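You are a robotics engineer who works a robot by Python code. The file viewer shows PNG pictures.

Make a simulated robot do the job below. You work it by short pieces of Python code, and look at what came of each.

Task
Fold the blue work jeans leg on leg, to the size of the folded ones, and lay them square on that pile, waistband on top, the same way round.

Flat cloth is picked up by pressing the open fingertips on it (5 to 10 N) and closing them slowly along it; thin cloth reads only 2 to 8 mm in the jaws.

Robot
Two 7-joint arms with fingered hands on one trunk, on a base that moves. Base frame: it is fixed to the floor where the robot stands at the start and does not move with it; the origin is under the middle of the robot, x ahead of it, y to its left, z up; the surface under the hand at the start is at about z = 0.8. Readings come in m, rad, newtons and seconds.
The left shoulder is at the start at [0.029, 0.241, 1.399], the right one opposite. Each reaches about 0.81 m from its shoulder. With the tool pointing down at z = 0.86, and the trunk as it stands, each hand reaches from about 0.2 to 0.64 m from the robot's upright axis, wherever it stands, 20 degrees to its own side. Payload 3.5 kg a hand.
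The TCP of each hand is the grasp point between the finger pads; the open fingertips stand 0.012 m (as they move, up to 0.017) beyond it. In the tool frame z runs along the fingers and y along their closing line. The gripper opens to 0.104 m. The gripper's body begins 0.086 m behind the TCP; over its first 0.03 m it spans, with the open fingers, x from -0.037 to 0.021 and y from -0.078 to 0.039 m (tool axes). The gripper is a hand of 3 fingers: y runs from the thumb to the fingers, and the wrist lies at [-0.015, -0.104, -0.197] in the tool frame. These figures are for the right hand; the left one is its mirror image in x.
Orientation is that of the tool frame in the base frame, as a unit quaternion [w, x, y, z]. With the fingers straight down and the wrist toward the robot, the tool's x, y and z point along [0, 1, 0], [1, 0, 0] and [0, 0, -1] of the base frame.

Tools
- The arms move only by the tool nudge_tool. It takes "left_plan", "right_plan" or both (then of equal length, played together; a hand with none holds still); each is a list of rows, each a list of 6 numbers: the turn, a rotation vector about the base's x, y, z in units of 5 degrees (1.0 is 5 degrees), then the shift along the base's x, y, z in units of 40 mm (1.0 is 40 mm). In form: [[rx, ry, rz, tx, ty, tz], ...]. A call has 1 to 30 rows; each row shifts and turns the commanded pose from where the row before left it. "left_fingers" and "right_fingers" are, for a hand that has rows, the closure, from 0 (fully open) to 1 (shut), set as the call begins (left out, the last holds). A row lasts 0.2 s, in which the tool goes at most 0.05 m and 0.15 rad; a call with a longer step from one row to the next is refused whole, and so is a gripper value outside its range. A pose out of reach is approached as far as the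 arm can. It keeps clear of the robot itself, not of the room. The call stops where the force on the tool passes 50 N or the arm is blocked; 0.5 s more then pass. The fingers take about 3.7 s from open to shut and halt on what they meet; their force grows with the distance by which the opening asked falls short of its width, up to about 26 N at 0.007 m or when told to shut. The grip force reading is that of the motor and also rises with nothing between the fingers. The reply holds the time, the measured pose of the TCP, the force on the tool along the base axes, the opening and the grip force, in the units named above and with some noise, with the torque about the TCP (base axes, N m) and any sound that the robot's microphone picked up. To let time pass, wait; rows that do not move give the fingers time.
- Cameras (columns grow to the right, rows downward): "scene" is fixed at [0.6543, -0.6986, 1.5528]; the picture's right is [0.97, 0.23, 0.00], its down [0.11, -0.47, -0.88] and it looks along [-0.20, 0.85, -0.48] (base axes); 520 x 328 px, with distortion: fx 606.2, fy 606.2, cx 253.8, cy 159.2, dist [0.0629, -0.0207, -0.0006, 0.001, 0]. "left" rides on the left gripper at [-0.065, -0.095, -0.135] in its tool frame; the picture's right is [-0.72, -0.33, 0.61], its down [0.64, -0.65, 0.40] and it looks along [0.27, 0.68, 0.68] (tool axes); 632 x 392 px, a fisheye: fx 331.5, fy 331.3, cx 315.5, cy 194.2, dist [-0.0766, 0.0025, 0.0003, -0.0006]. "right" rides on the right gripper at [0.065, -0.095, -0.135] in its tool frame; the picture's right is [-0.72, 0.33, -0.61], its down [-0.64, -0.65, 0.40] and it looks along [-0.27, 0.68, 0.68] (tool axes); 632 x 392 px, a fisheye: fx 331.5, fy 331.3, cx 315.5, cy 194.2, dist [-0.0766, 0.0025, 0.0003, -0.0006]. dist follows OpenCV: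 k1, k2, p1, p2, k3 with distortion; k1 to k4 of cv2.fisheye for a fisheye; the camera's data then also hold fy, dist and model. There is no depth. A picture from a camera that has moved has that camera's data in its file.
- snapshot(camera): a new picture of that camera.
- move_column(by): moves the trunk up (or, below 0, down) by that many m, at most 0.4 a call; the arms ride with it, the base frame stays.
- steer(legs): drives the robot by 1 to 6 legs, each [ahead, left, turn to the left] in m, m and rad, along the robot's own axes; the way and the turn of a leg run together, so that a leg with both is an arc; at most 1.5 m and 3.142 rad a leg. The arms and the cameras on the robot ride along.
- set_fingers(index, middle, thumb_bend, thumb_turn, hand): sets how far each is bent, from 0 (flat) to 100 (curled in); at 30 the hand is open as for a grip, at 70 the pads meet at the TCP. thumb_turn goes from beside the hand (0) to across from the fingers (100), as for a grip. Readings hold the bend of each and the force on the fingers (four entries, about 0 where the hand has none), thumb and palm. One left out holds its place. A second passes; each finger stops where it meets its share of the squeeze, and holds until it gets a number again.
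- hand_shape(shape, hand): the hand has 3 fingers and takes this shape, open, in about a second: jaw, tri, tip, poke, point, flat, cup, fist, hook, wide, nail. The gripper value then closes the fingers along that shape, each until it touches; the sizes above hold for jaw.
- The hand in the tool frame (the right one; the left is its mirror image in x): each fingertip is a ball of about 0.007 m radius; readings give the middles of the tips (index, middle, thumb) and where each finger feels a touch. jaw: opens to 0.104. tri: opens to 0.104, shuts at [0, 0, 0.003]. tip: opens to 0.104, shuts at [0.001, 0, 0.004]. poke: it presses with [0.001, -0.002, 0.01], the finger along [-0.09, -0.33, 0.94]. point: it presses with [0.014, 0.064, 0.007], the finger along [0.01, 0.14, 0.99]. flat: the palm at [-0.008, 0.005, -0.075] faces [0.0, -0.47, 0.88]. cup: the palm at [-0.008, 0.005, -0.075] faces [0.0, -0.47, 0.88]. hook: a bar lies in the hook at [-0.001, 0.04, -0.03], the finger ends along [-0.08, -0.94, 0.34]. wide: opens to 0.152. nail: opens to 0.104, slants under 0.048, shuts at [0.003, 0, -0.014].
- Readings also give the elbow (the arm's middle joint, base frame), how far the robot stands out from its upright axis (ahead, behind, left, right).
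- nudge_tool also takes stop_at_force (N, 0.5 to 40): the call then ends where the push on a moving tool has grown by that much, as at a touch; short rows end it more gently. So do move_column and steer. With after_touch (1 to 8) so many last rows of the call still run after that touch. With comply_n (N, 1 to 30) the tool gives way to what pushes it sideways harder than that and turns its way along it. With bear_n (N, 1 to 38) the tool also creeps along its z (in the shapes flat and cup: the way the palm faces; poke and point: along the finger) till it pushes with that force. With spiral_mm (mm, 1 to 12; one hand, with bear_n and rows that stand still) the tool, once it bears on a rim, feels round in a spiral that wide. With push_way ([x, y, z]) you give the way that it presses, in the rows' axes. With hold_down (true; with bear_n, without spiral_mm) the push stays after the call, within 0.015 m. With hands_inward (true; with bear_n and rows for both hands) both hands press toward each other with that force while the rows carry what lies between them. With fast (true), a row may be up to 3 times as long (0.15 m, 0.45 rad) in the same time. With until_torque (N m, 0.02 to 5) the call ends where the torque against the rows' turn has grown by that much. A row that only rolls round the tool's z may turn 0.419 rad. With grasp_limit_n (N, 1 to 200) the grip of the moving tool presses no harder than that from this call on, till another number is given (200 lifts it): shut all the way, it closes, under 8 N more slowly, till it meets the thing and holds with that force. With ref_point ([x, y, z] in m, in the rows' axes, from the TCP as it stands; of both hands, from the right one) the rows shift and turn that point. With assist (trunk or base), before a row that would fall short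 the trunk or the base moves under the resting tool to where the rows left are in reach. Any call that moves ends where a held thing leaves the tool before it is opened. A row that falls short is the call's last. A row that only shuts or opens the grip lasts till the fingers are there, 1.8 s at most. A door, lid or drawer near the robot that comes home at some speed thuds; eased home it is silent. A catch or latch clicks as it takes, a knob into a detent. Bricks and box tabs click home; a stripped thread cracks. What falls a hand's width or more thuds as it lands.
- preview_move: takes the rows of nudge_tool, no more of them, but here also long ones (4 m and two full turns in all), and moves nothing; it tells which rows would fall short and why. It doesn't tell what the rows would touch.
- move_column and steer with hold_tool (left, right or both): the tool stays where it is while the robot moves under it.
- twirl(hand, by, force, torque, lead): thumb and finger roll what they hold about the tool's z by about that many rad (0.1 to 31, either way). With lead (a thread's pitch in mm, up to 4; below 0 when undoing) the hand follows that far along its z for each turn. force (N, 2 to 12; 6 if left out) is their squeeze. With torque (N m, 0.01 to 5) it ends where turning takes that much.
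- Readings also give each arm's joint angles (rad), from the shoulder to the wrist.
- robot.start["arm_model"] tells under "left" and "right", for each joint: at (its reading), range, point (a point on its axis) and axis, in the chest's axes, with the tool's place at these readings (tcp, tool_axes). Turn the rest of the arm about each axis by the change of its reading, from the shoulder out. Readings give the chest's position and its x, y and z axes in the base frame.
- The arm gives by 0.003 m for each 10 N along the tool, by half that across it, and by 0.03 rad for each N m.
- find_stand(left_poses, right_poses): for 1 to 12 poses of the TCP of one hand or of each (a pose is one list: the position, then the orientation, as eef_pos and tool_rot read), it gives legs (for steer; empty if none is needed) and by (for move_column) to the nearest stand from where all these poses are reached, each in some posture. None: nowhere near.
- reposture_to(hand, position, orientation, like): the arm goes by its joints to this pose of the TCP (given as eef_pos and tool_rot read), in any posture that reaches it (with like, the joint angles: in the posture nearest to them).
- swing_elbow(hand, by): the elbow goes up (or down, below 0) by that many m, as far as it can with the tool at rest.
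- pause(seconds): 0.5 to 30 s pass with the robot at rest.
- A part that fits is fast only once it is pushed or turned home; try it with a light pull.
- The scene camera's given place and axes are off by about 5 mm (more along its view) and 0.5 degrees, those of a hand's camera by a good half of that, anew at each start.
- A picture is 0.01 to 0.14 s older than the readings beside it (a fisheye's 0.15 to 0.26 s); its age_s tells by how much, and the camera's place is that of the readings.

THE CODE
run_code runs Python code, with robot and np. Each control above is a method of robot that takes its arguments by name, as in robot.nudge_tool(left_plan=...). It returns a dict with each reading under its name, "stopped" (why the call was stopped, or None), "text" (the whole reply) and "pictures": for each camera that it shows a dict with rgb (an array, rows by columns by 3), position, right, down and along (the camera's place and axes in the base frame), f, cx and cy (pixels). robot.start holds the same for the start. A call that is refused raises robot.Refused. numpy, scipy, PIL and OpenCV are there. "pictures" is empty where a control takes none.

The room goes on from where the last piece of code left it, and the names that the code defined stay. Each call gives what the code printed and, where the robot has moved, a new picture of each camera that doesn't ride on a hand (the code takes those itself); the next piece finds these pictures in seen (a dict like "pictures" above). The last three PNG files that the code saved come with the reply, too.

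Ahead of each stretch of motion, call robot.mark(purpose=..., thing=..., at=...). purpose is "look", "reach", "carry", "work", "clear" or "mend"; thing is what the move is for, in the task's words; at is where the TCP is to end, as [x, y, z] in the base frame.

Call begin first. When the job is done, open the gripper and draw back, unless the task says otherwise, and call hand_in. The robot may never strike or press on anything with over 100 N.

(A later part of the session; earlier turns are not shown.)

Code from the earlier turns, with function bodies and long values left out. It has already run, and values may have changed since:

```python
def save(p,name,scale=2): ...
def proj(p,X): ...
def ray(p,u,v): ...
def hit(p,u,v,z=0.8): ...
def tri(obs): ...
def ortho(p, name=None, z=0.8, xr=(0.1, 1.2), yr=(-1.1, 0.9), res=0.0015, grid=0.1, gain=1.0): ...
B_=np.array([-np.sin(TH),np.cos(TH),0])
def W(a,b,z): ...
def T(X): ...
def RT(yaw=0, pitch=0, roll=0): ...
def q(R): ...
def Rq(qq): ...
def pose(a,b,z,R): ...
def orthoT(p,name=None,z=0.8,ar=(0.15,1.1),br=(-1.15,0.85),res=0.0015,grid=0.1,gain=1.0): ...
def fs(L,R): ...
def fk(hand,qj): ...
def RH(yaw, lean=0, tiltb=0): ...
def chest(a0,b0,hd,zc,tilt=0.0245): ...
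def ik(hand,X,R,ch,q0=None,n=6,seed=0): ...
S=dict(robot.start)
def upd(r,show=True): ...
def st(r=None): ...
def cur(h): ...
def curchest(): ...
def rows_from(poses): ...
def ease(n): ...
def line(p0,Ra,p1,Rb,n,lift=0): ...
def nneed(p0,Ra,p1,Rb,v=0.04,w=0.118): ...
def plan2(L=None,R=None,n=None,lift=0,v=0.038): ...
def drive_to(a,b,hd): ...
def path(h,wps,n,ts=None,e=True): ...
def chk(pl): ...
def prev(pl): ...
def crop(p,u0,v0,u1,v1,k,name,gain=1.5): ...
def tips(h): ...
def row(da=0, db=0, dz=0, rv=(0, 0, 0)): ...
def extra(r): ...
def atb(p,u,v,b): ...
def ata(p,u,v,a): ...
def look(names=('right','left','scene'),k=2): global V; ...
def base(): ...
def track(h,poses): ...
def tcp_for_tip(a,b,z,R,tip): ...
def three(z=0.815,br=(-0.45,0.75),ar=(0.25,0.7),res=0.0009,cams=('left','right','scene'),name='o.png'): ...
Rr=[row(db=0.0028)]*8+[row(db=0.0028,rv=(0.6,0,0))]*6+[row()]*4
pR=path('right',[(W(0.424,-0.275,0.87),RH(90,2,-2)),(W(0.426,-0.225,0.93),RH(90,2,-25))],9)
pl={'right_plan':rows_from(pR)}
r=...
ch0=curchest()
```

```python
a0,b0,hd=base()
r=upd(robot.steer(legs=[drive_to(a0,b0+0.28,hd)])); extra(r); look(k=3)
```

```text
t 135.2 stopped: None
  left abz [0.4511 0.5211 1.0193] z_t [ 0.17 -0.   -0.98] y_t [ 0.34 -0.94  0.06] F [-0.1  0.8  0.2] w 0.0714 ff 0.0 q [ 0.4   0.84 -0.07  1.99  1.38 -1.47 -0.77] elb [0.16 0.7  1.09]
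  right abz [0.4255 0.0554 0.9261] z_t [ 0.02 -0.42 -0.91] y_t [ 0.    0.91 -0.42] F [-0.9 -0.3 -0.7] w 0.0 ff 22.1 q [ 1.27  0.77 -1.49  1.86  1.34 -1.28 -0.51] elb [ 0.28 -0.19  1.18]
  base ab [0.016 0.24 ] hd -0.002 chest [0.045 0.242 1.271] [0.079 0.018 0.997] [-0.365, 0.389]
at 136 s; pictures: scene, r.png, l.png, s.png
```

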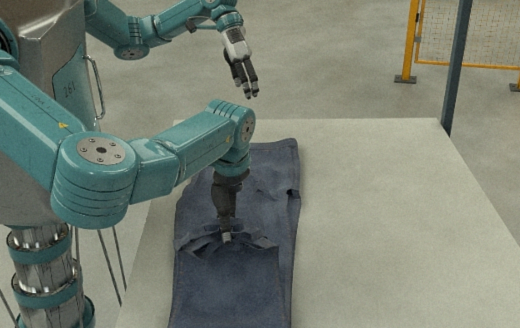

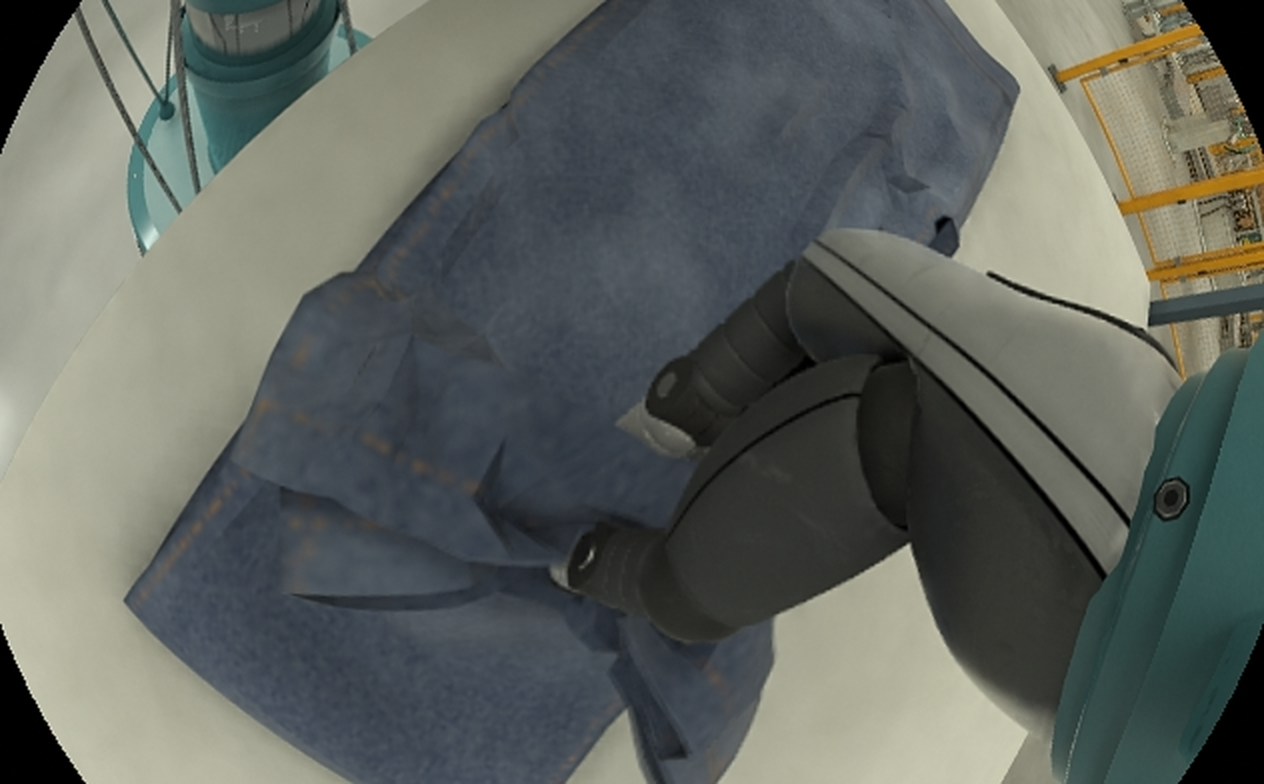

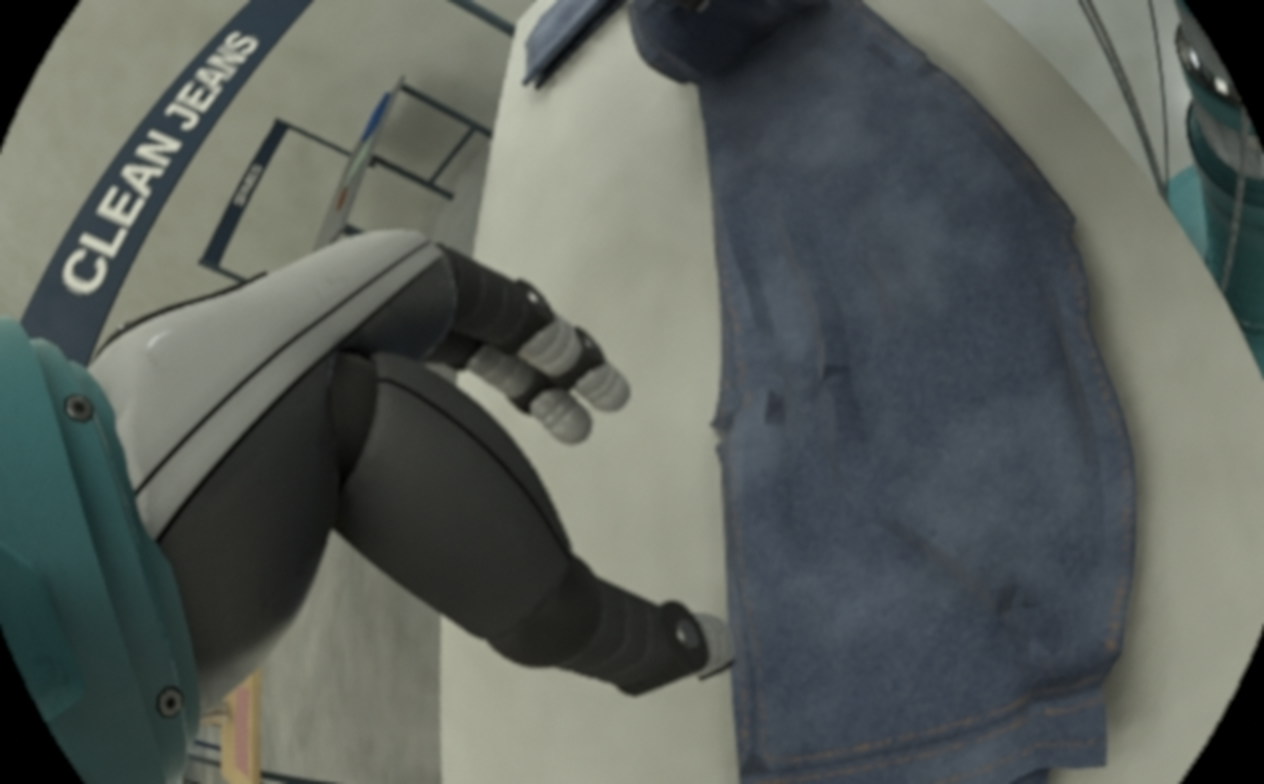

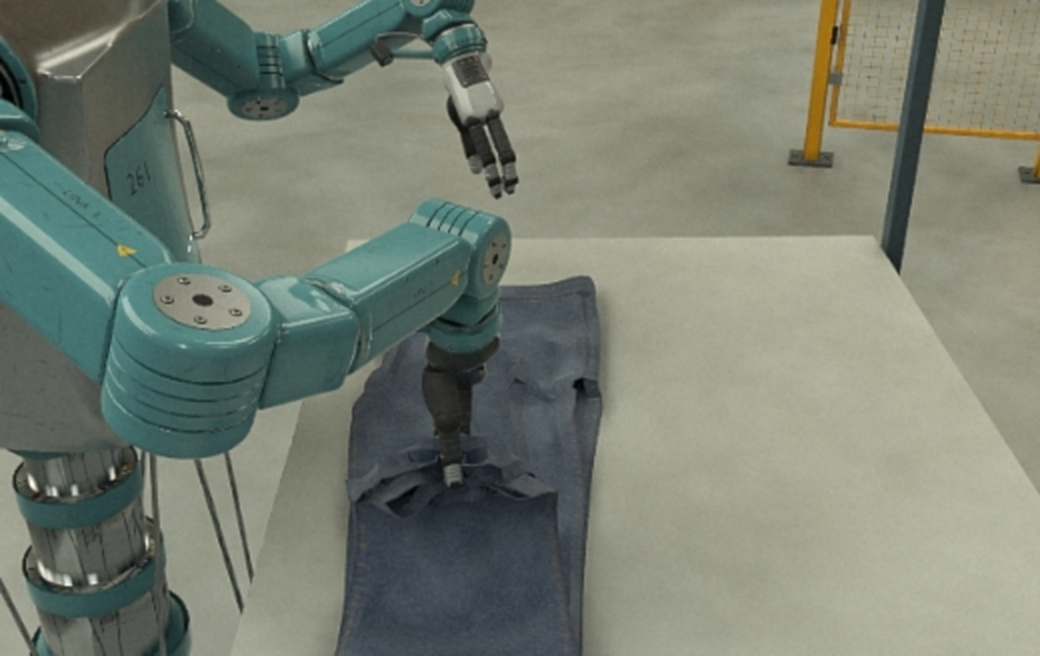

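```python
print(T(hit(V['right'],62.5,300,0.815)))
pR=path('right',[(W(0.428,0.085,0.895),RH(90,3,-62)),(W(0.43,0.10,0.862),RH(90,4,-84))],11,ts=[0,0.6,1])
pl={'right_plan':rows_from(pR)}
if prev(pl):
    r=upd(robot.nudge_tool(**pl)); extra(r); look(k=3); three(z=0.815,br=(-0.3,0.75))
```

```text
[ 0.32048019 -0.09652816  0.815     ]
right_plan 11 max step 0.009 m 0.122 rad
every row is in reach
t 138.2 stopped: None
  left abz [0.4513 0.5214 1.0198] z_t [ 0.17 -0.   -0.98] y_t [ 0.34 -0.94  0.06] F [-0.2  1.1 -0.1] w 0.0714 ff 0.1 q [ 0.4   0.84 -0.07  1.99  1.38 -1.47 -0.77] elb [0.16 0.7  1.09]
  right abz [0.4303 0.0999 0.8621] z_t [ 0.07 -0.99 -0.11] y_t [-0.    0.11 -0.99] F [-0.   0.3  0.2] w 0.0 ff 21.7 q [ 1.15 -0.13 -1.88  0.93  0.95 -1.86 -0.4 ] elb [0.32 0.07 1.12]
  base ab [0.016 0.24 ] hd -0.002 chest [0.045 0.242 1.271] [0.079 0.018 0.997] [-0.365, 0.389]
right joints allow a turn about the tool's z of: [1.396, -0.349]
at 139 s; pictures: scene, l.png, s.png, o.png
```

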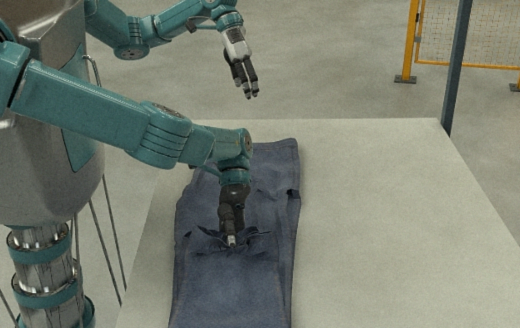

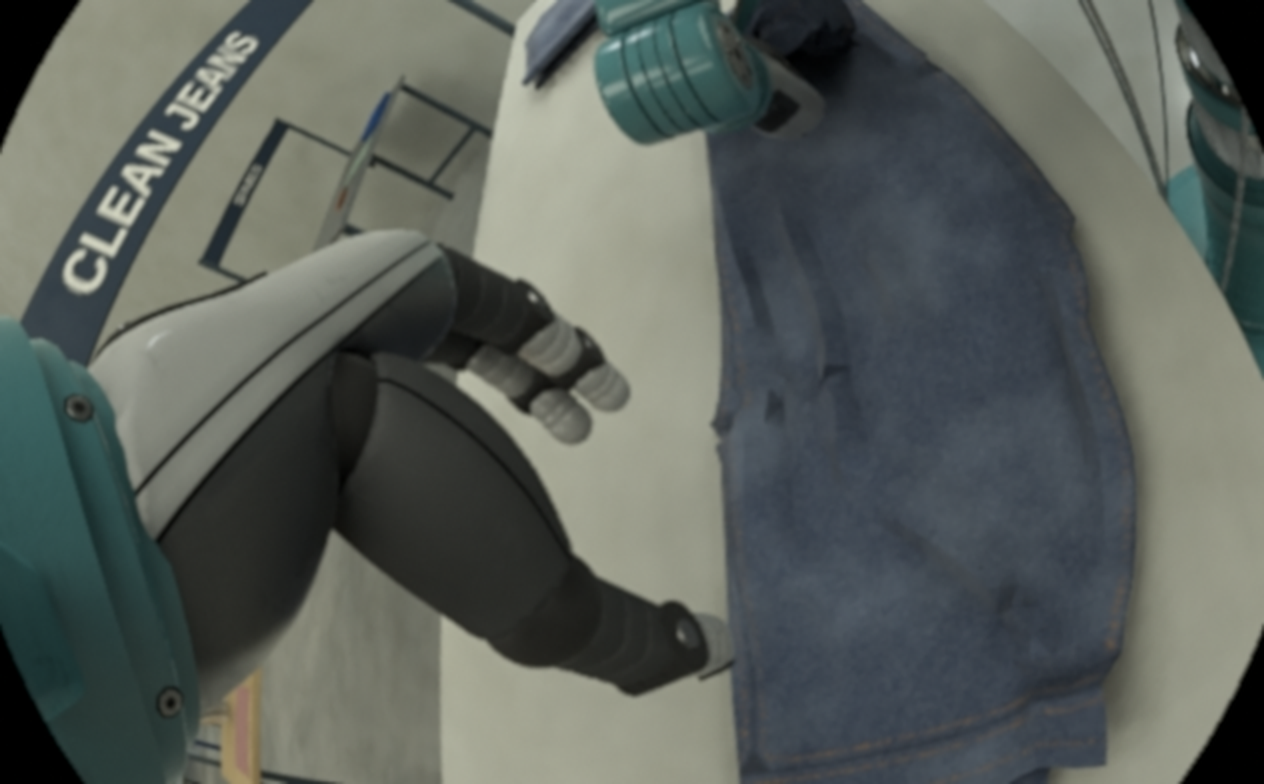

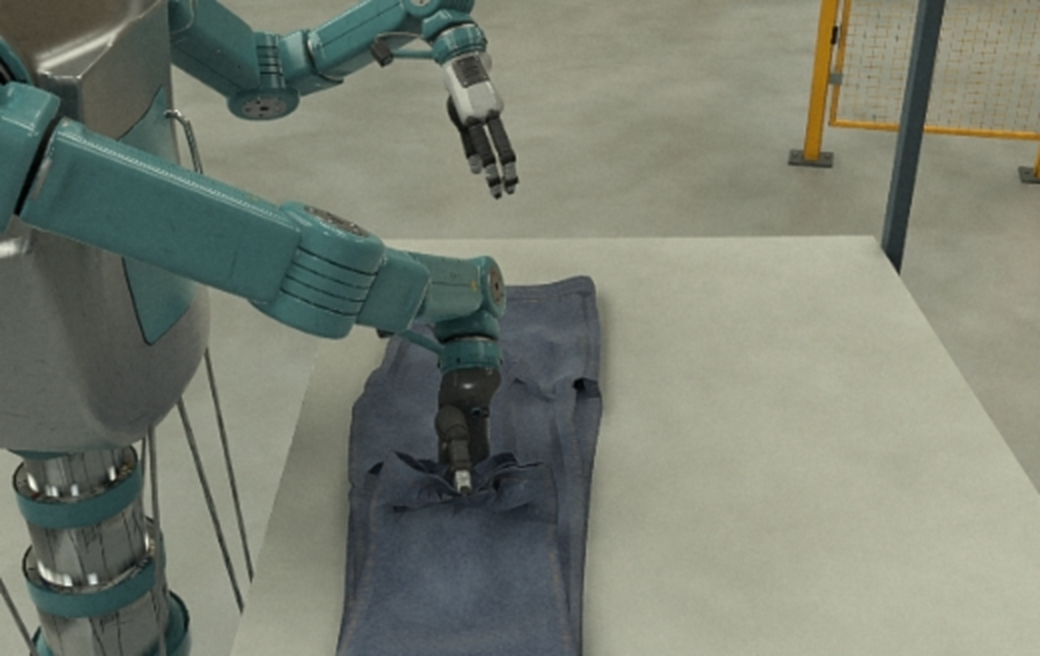

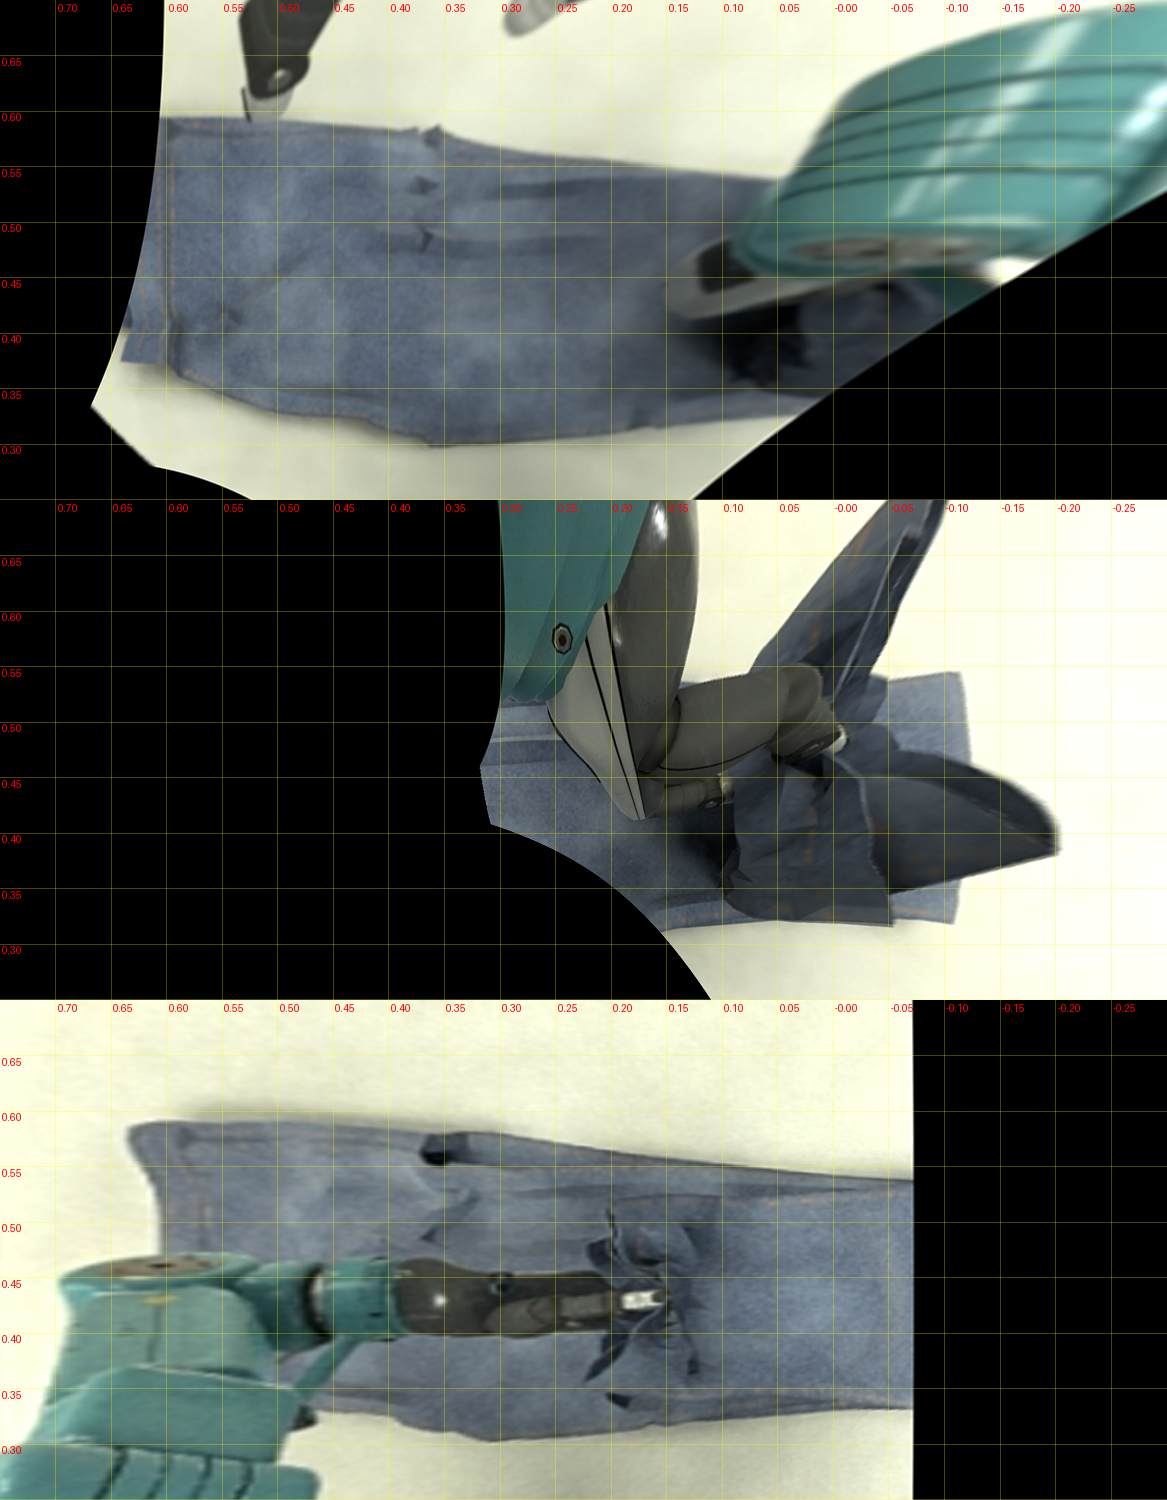

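```python
robot.mark(purpose='clear',thing='hems of the blue work jeans',at=[float(v) for v in W(0.42,0.24,0.95)])
pR=path('right',[(W(0.43,0.15,0.866),RH(90,4,-70)),(W(0.43,0.215,0.875),RH(90,4,-52)),(W(0.42,0.25,0.94),RH(90,6,-30))],13,ts=[0,0.33,0.66,1])
pl={'right_plan':[row(dz=0.0012)]*5+rows_from(pR)}
if prev(pl):
    r=upd(robot.nudge_tool(**pl,right_fingers=0.72)); extra(r); look(k=3,names=('right','scene')); three(z=0.815,br=(-0.3,0.75))
```

```text
right_plan 18 max step 0.021 m 0.100 rad
every row is in reach
t 142.8 stopped: None
  left abz [0.4511 0.5213 1.0194] z_t [ 0.17 -0.   -0.98] y_t [ 0.34 -0.94  0.06] F [-0.4  0.5 -0.2] w 0.0714 ff 0.1 q [ 0.39  0.84 -0.08  1.99  1.38 -1.47 -0.77] elb [0.16 0.7  1.09]
  right abz [0.4197 0.2499 0.9459] z_t [ 0.1  -0.5  -0.86] y_t [ 0.01  0.87 -0.5 ] F [-0.2 -0.6  0.8] w 0.0304 ff 0.0 q [ 1.2   0.12 -1.37  1.6   1.06 -1.57 -0.24] elb [ 0.34 -0.01  1.14]
  base ab [0.016 0.24 ] hd -0.002 chest [0.045 0.242 1.272] [0.079 0.018 0.997] [-0.365, 0.389]
right joints allow a turn about the tool's z of: [2.094, -1.222]
at 143 s; pictures: scene, r.png, s.png, o.png
```

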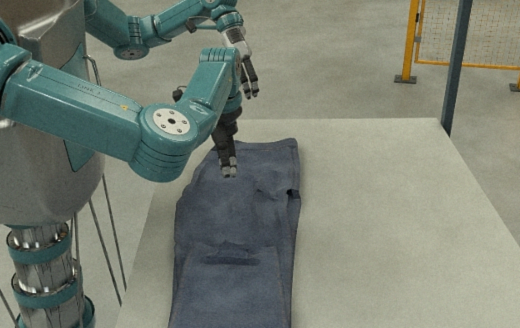

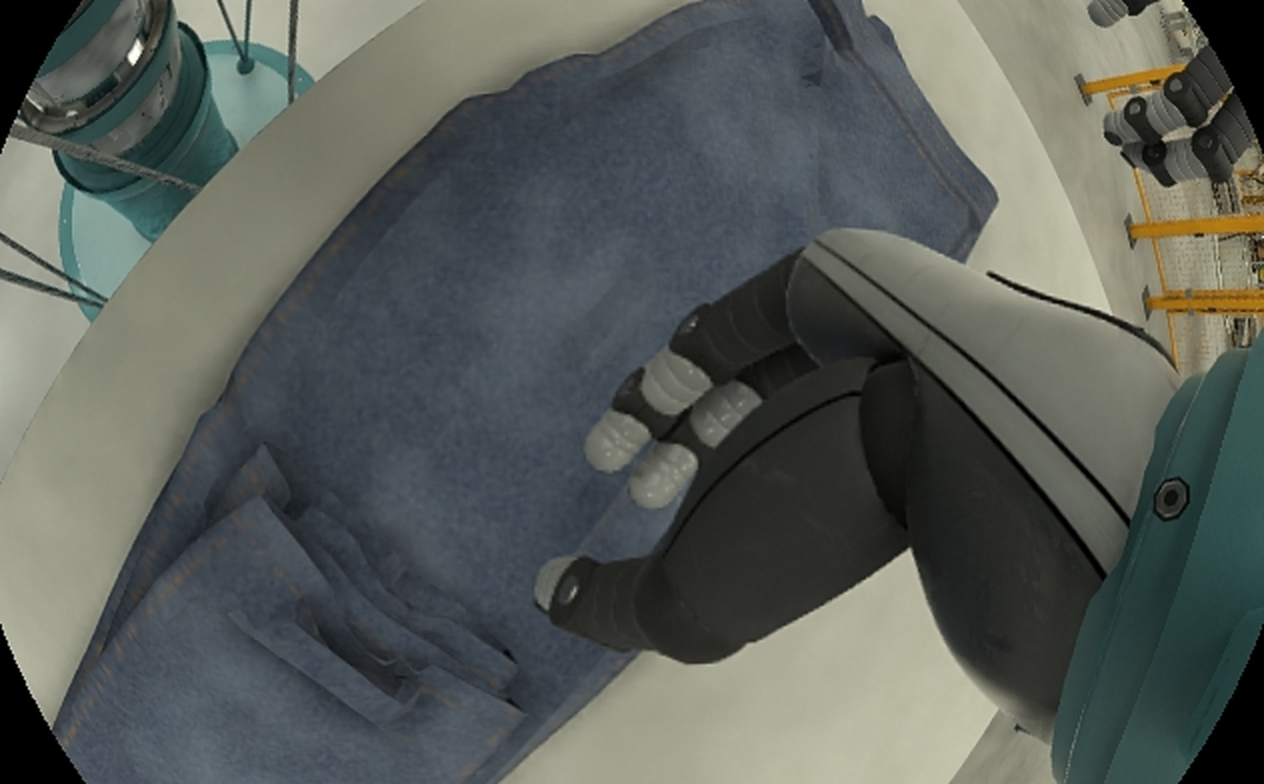

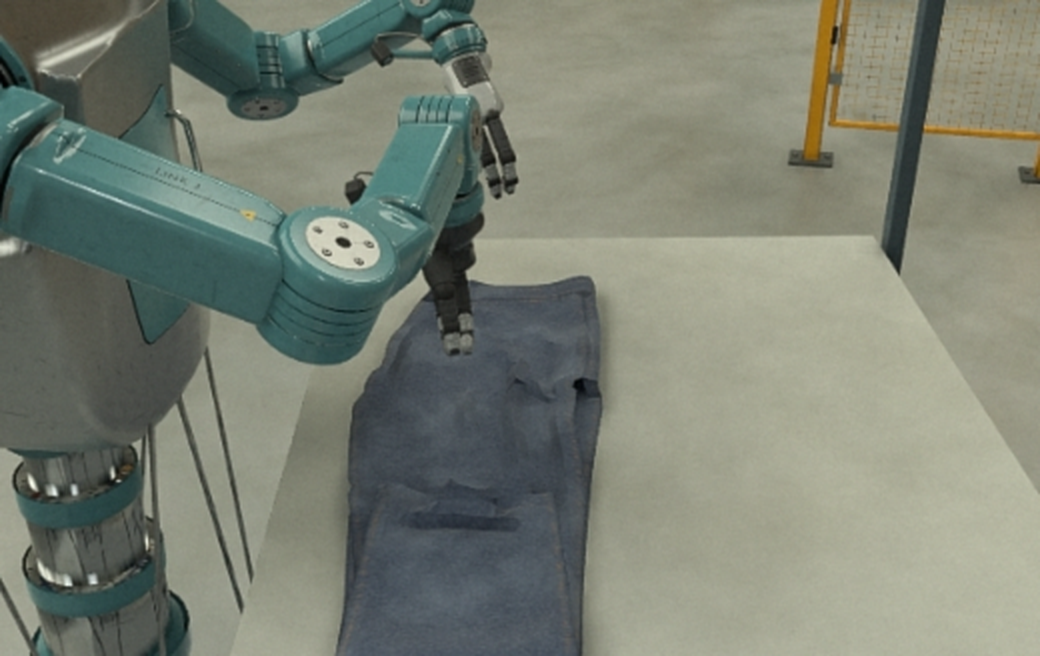

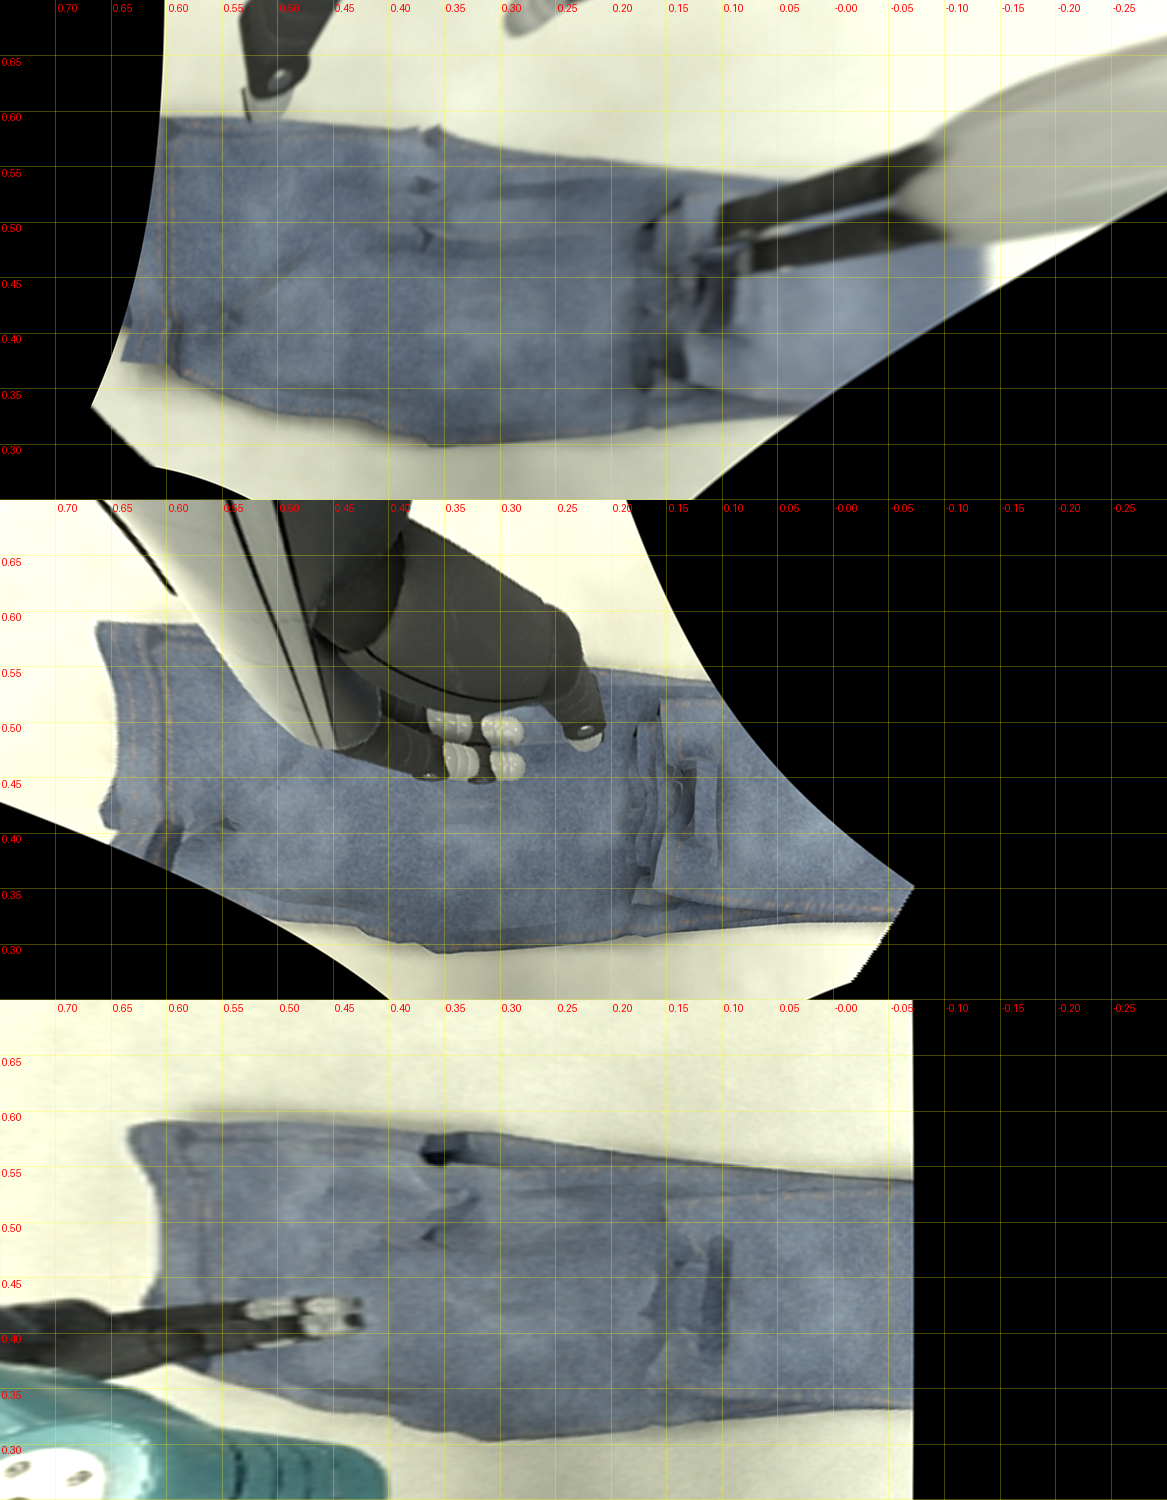

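```python
robot.mark(purpose='reach',thing='waistband of the blue work jeans',at=[float(v) for v in W(0.485,0.63,0.815)])
n=14
pL=path('left',[(W(0.485,0.63,0.865),RH(-90,2,-2.2))],n)
pR=path('right',[(W(0.36,-0.06,1.09),RH(25,-5))],n)
pl={'left_plan':rows_from(pL),'right_plan':rows_from(pR)}
if prev(pl):
    r=upd(robot.nudge_tool(**pl,left_fingers=0.18)); extra(r); look(k=4,names=('left','right'))
    print(tips('left').round(4))
    orthoT(V['left'],'o.png',z=0.808,br=(0.35,0.72),ar=(0.28,0.63),res=0.0004,grid=0.02,gain=2.0)
```

```text
left_plan 14 max step 0.017 m 0.034 rad
right_plan 14 max step 0.031 m 0.111 rad
every row is in reach
t 146.0 stopped: None
  left abz [0.4849 0.6302 0.8656] z_t [ 0.04 -0.04 -1.  ] y_t [-0.   -1.    0.04] F [0.1 0.1 0.7] w 0.0846 ff 0.0 q [ 0.69  0.71 -0.31  0.96  1.43 -1.62 -1.77] elb [0.22 0.67 1.09]
  right abz [ 0.3604 -0.0599  1.0909] z_t [-0.08  0.   -1.  ] y_t [ 0.9   0.42 -0.07] F [-0.3  0.4 -0.2] w 0.0304 ff 0.2 q [ 0.91  1.63 -0.74  2.43  1.47 -1.06  0.44] elb [ 0.08 -0.3   1.28]
  base ab [0.016 0.24 ] hd -0.002 chest [0.045 0.242 1.271] [0.079 0.018 0.997] [-0.365, 0.389]
left joints allow a turn about the tool's z of: [1.222, -5.061]
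right joints allow a turn about the tool's z of: [0.175, -3.665]
[[0.4786 0.5816 0.863 ]
 [0.4963 0.5814 0.8639]
 [0.4853 0.682  0.8606]]
at 146 s; pictures: scene, l.png, r.png, o.png
```

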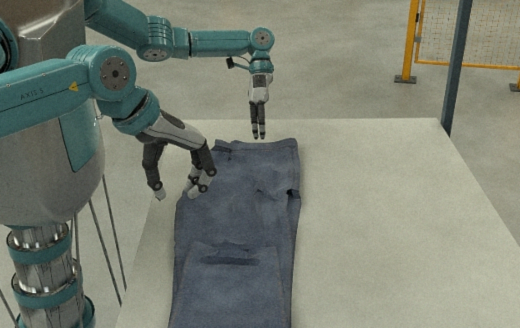

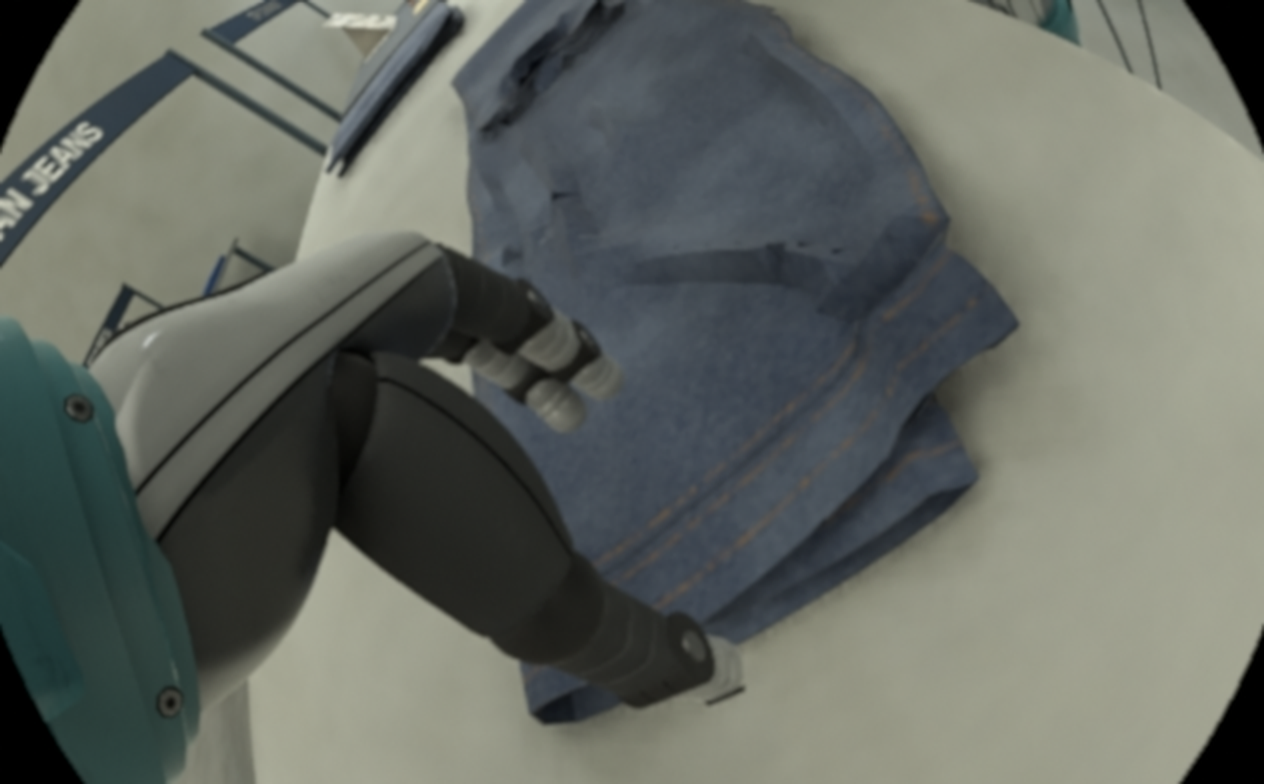

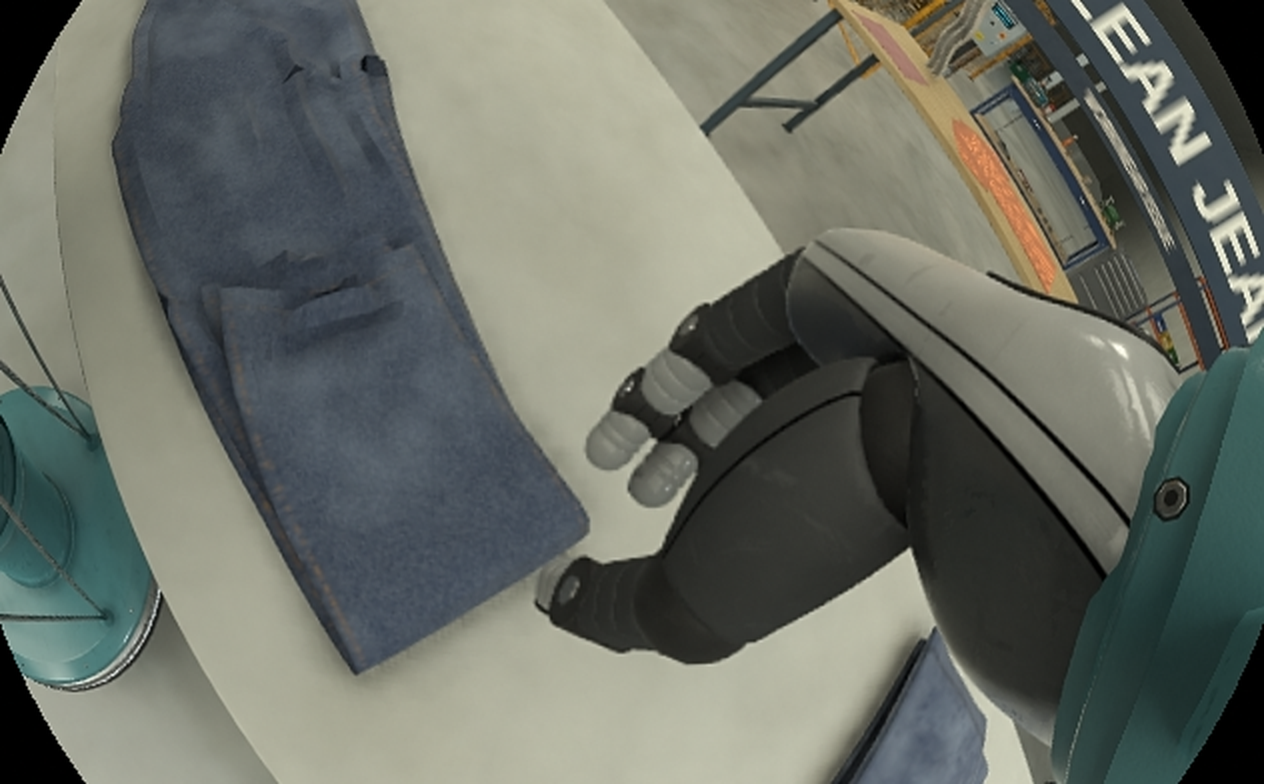

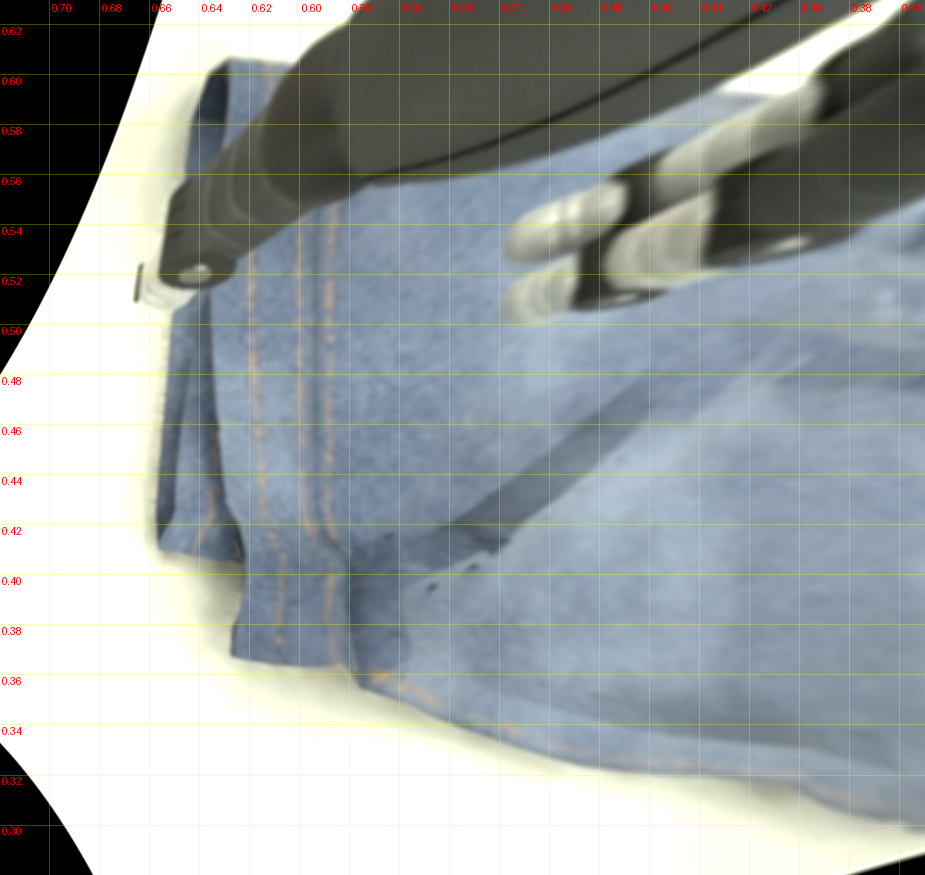

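```python
print([T(hit(V['right'],u,v,0.822)).round(3) for u,v in [(178.5,337),(294,267)]])
r=upd(robot.nudge_tool(**plan2(L=(W(0.48,0.62,0.821),RH(-90,2,-2.0)),n=4)),False)
r=upd(robot.nudge_tool(left_plan=[row()]*3,bear_n=9,push_way=[0,0,-1]))
print(tips('left').round(4))
Lr=[row(db=-0.0028)]*8+[row(db=-0.0028,rv=(-0.6,0,0))]*6+[row()]*4
r=upd(robot.nudge_tool(left_plan=Lr,left_fingers=1,bear_n=9,push_way=[0,0,-1],grasp_limit_n=24)); extra(r)
print(tips('left').round(4)); look(names=('left','scene'),k=3)
```

```text
[array([ 0.32 , -0.088,  0.822]), array([ 0.525, -0.094,  0.822])]
t 148.3 stopped: None
  left abz [0.4804 0.6199 0.8132] z_t [ 0.04 -0.04 -1.  ] y_t [-0.   -1.    0.04] F [0.1 0.8 6. ] w 0.0846 ff 0.0 q [ 0.68  0.64 -0.33  0.8   1.4  -1.53 -1.89] elb [0.23 0.65 1.08]
  right abz [ 0.3599 -0.06    1.0908] z_t [-0.08  0.   -1.  ] y_t [ 0.9   0.43 -0.07] F [-0.5  0.4 -0.3] w 0.0304 ff 0.0 q [ 0.91  1.63 -0.74  2.43  1.47 -1.06  0.44] elb [ 0.08 -0.3   1.28]
  base ab [0.016 0.24 ] hd -0.002 chest [0.044 0.242 1.271] [0.079 0.018 0.997] [-0.365, 0.389]
[[0.4748 0.5698 0.8109]
 [0.4918 0.5697 0.8121]
 [0.4809 0.6716 0.808 ]]
t 152.4 stopped: None
  left abz [0.4811 0.5817 0.8146] z_t [ 0.03 -0.1  -0.99] y_t [ 0.   -0.99  0.1 ] F [0.4 0.6 8.4] w 0.0059 ff 23.7 q [ 0.64  0.6  -0.31  0.88  1.43 -1.53 -1.83] elb [0.23 0.64 1.07]
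  right abz [ 0.3598 -0.0601  1.0908] z_t [-0.08  0.   -1.  ] y_t [ 0.9   0.43 -0.07] F [-0.2  0.3 -0.1] w 0.0304 ff 0.1 q [ 0.91  1.63 -0.74  2.43  1.47 -1.06  0.44] elb [ 0.08 -0.3   1.28]
  base ab [0.016 0.24 ] hd -0.002 chest [0.044 0.242 1.271] [0.079 0.018 0.997] [-0.365, 0.389]
left joints allow a turn about the tool's z of: [0.524, -4.712]
[[0.4761 0.5765 0.8128]
 [0.4927 0.5767 0.8121]
 [0.4833 0.5956 0.8105]]
at 153 s; pictures: scene, l.png, s.png
```

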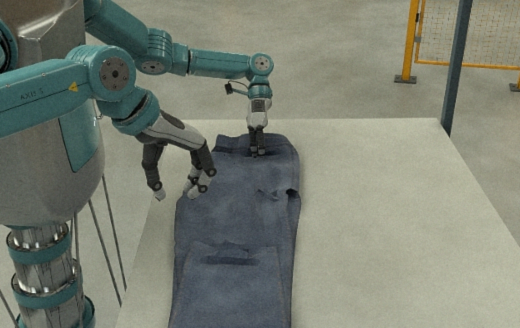

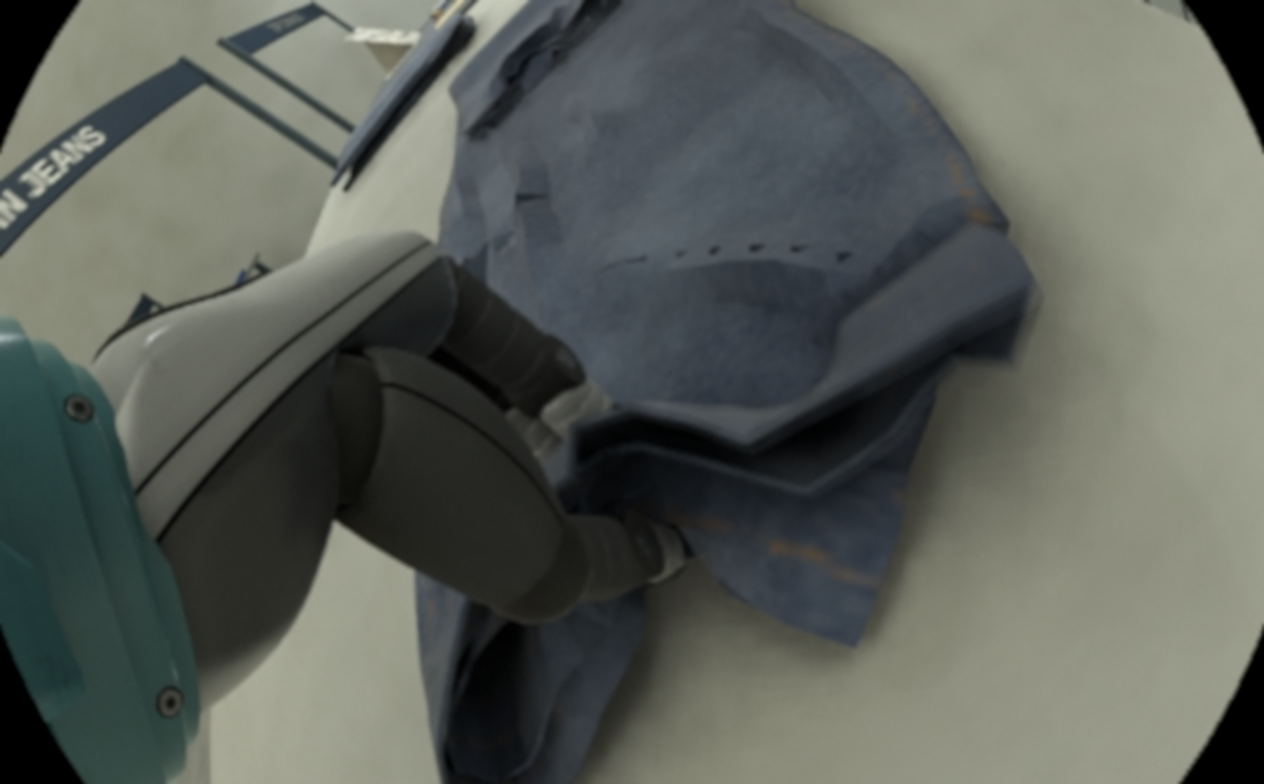

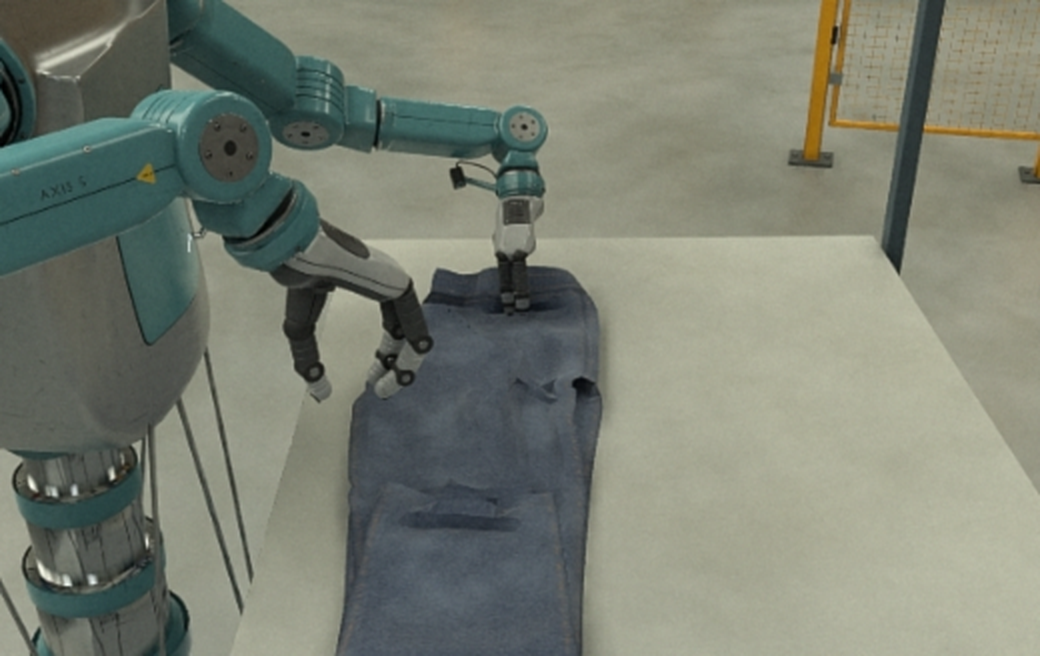

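```python
robot.mark(purpose='work',thing='fold the waist third of the blue work jeans over',at=[float(v) for v in W(0.48,-0.035,0.885)])
pL=path('left',[(W(0.481,0.568,0.885),RH(-90,2,3)),(W(0.481,0.505,0.98),RH(-90,2,25))],11)
pl={'left_plan':rows_from(pL)}
if prev(pl):
    r=upd(robot.nudge_tool(**pl)); extra(r); look(names=('left','right','scene'),k=3)
```

```text
left_plan 11 max step 0.020 m 0.068 rad
every row is in reach
t 156.2 stopped: None
  left abz [0.4795 0.504  0.9764] z_t [ 0.04  0.43 -0.9 ] y_t [-0.   -0.9  -0.43] F [-0.6  0.5 -3. ] w 0.0012 ff 23.9 q [ 0.88  0.66 -0.66  1.69  1.14 -1.8  -0.9 ] elb [0.26 0.65 1.11]
  right abz [ 0.3603 -0.0596  1.0906] z_t [-0.08  0.   -1.  ] y_t [ 0.9   0.43 -0.08] F [-0.8 -0.3  0.2] w 0.0304 ff 0.0 q [ 0.91  1.63 -0.74  2.43  1.47 -1.06  0.44] elb [ 0.08 -0.3   1.28]
  base ab [0.016 0.24 ] hd -0.002 chest [0.045 0.242 1.271] [0.079 0.018 0.997] [-0.365, 0.389]
left joints allow a turn about the tool's z of: [2.443, -2.967]
at 157 s; pictures: scene, l.png, r.png, s.png
```

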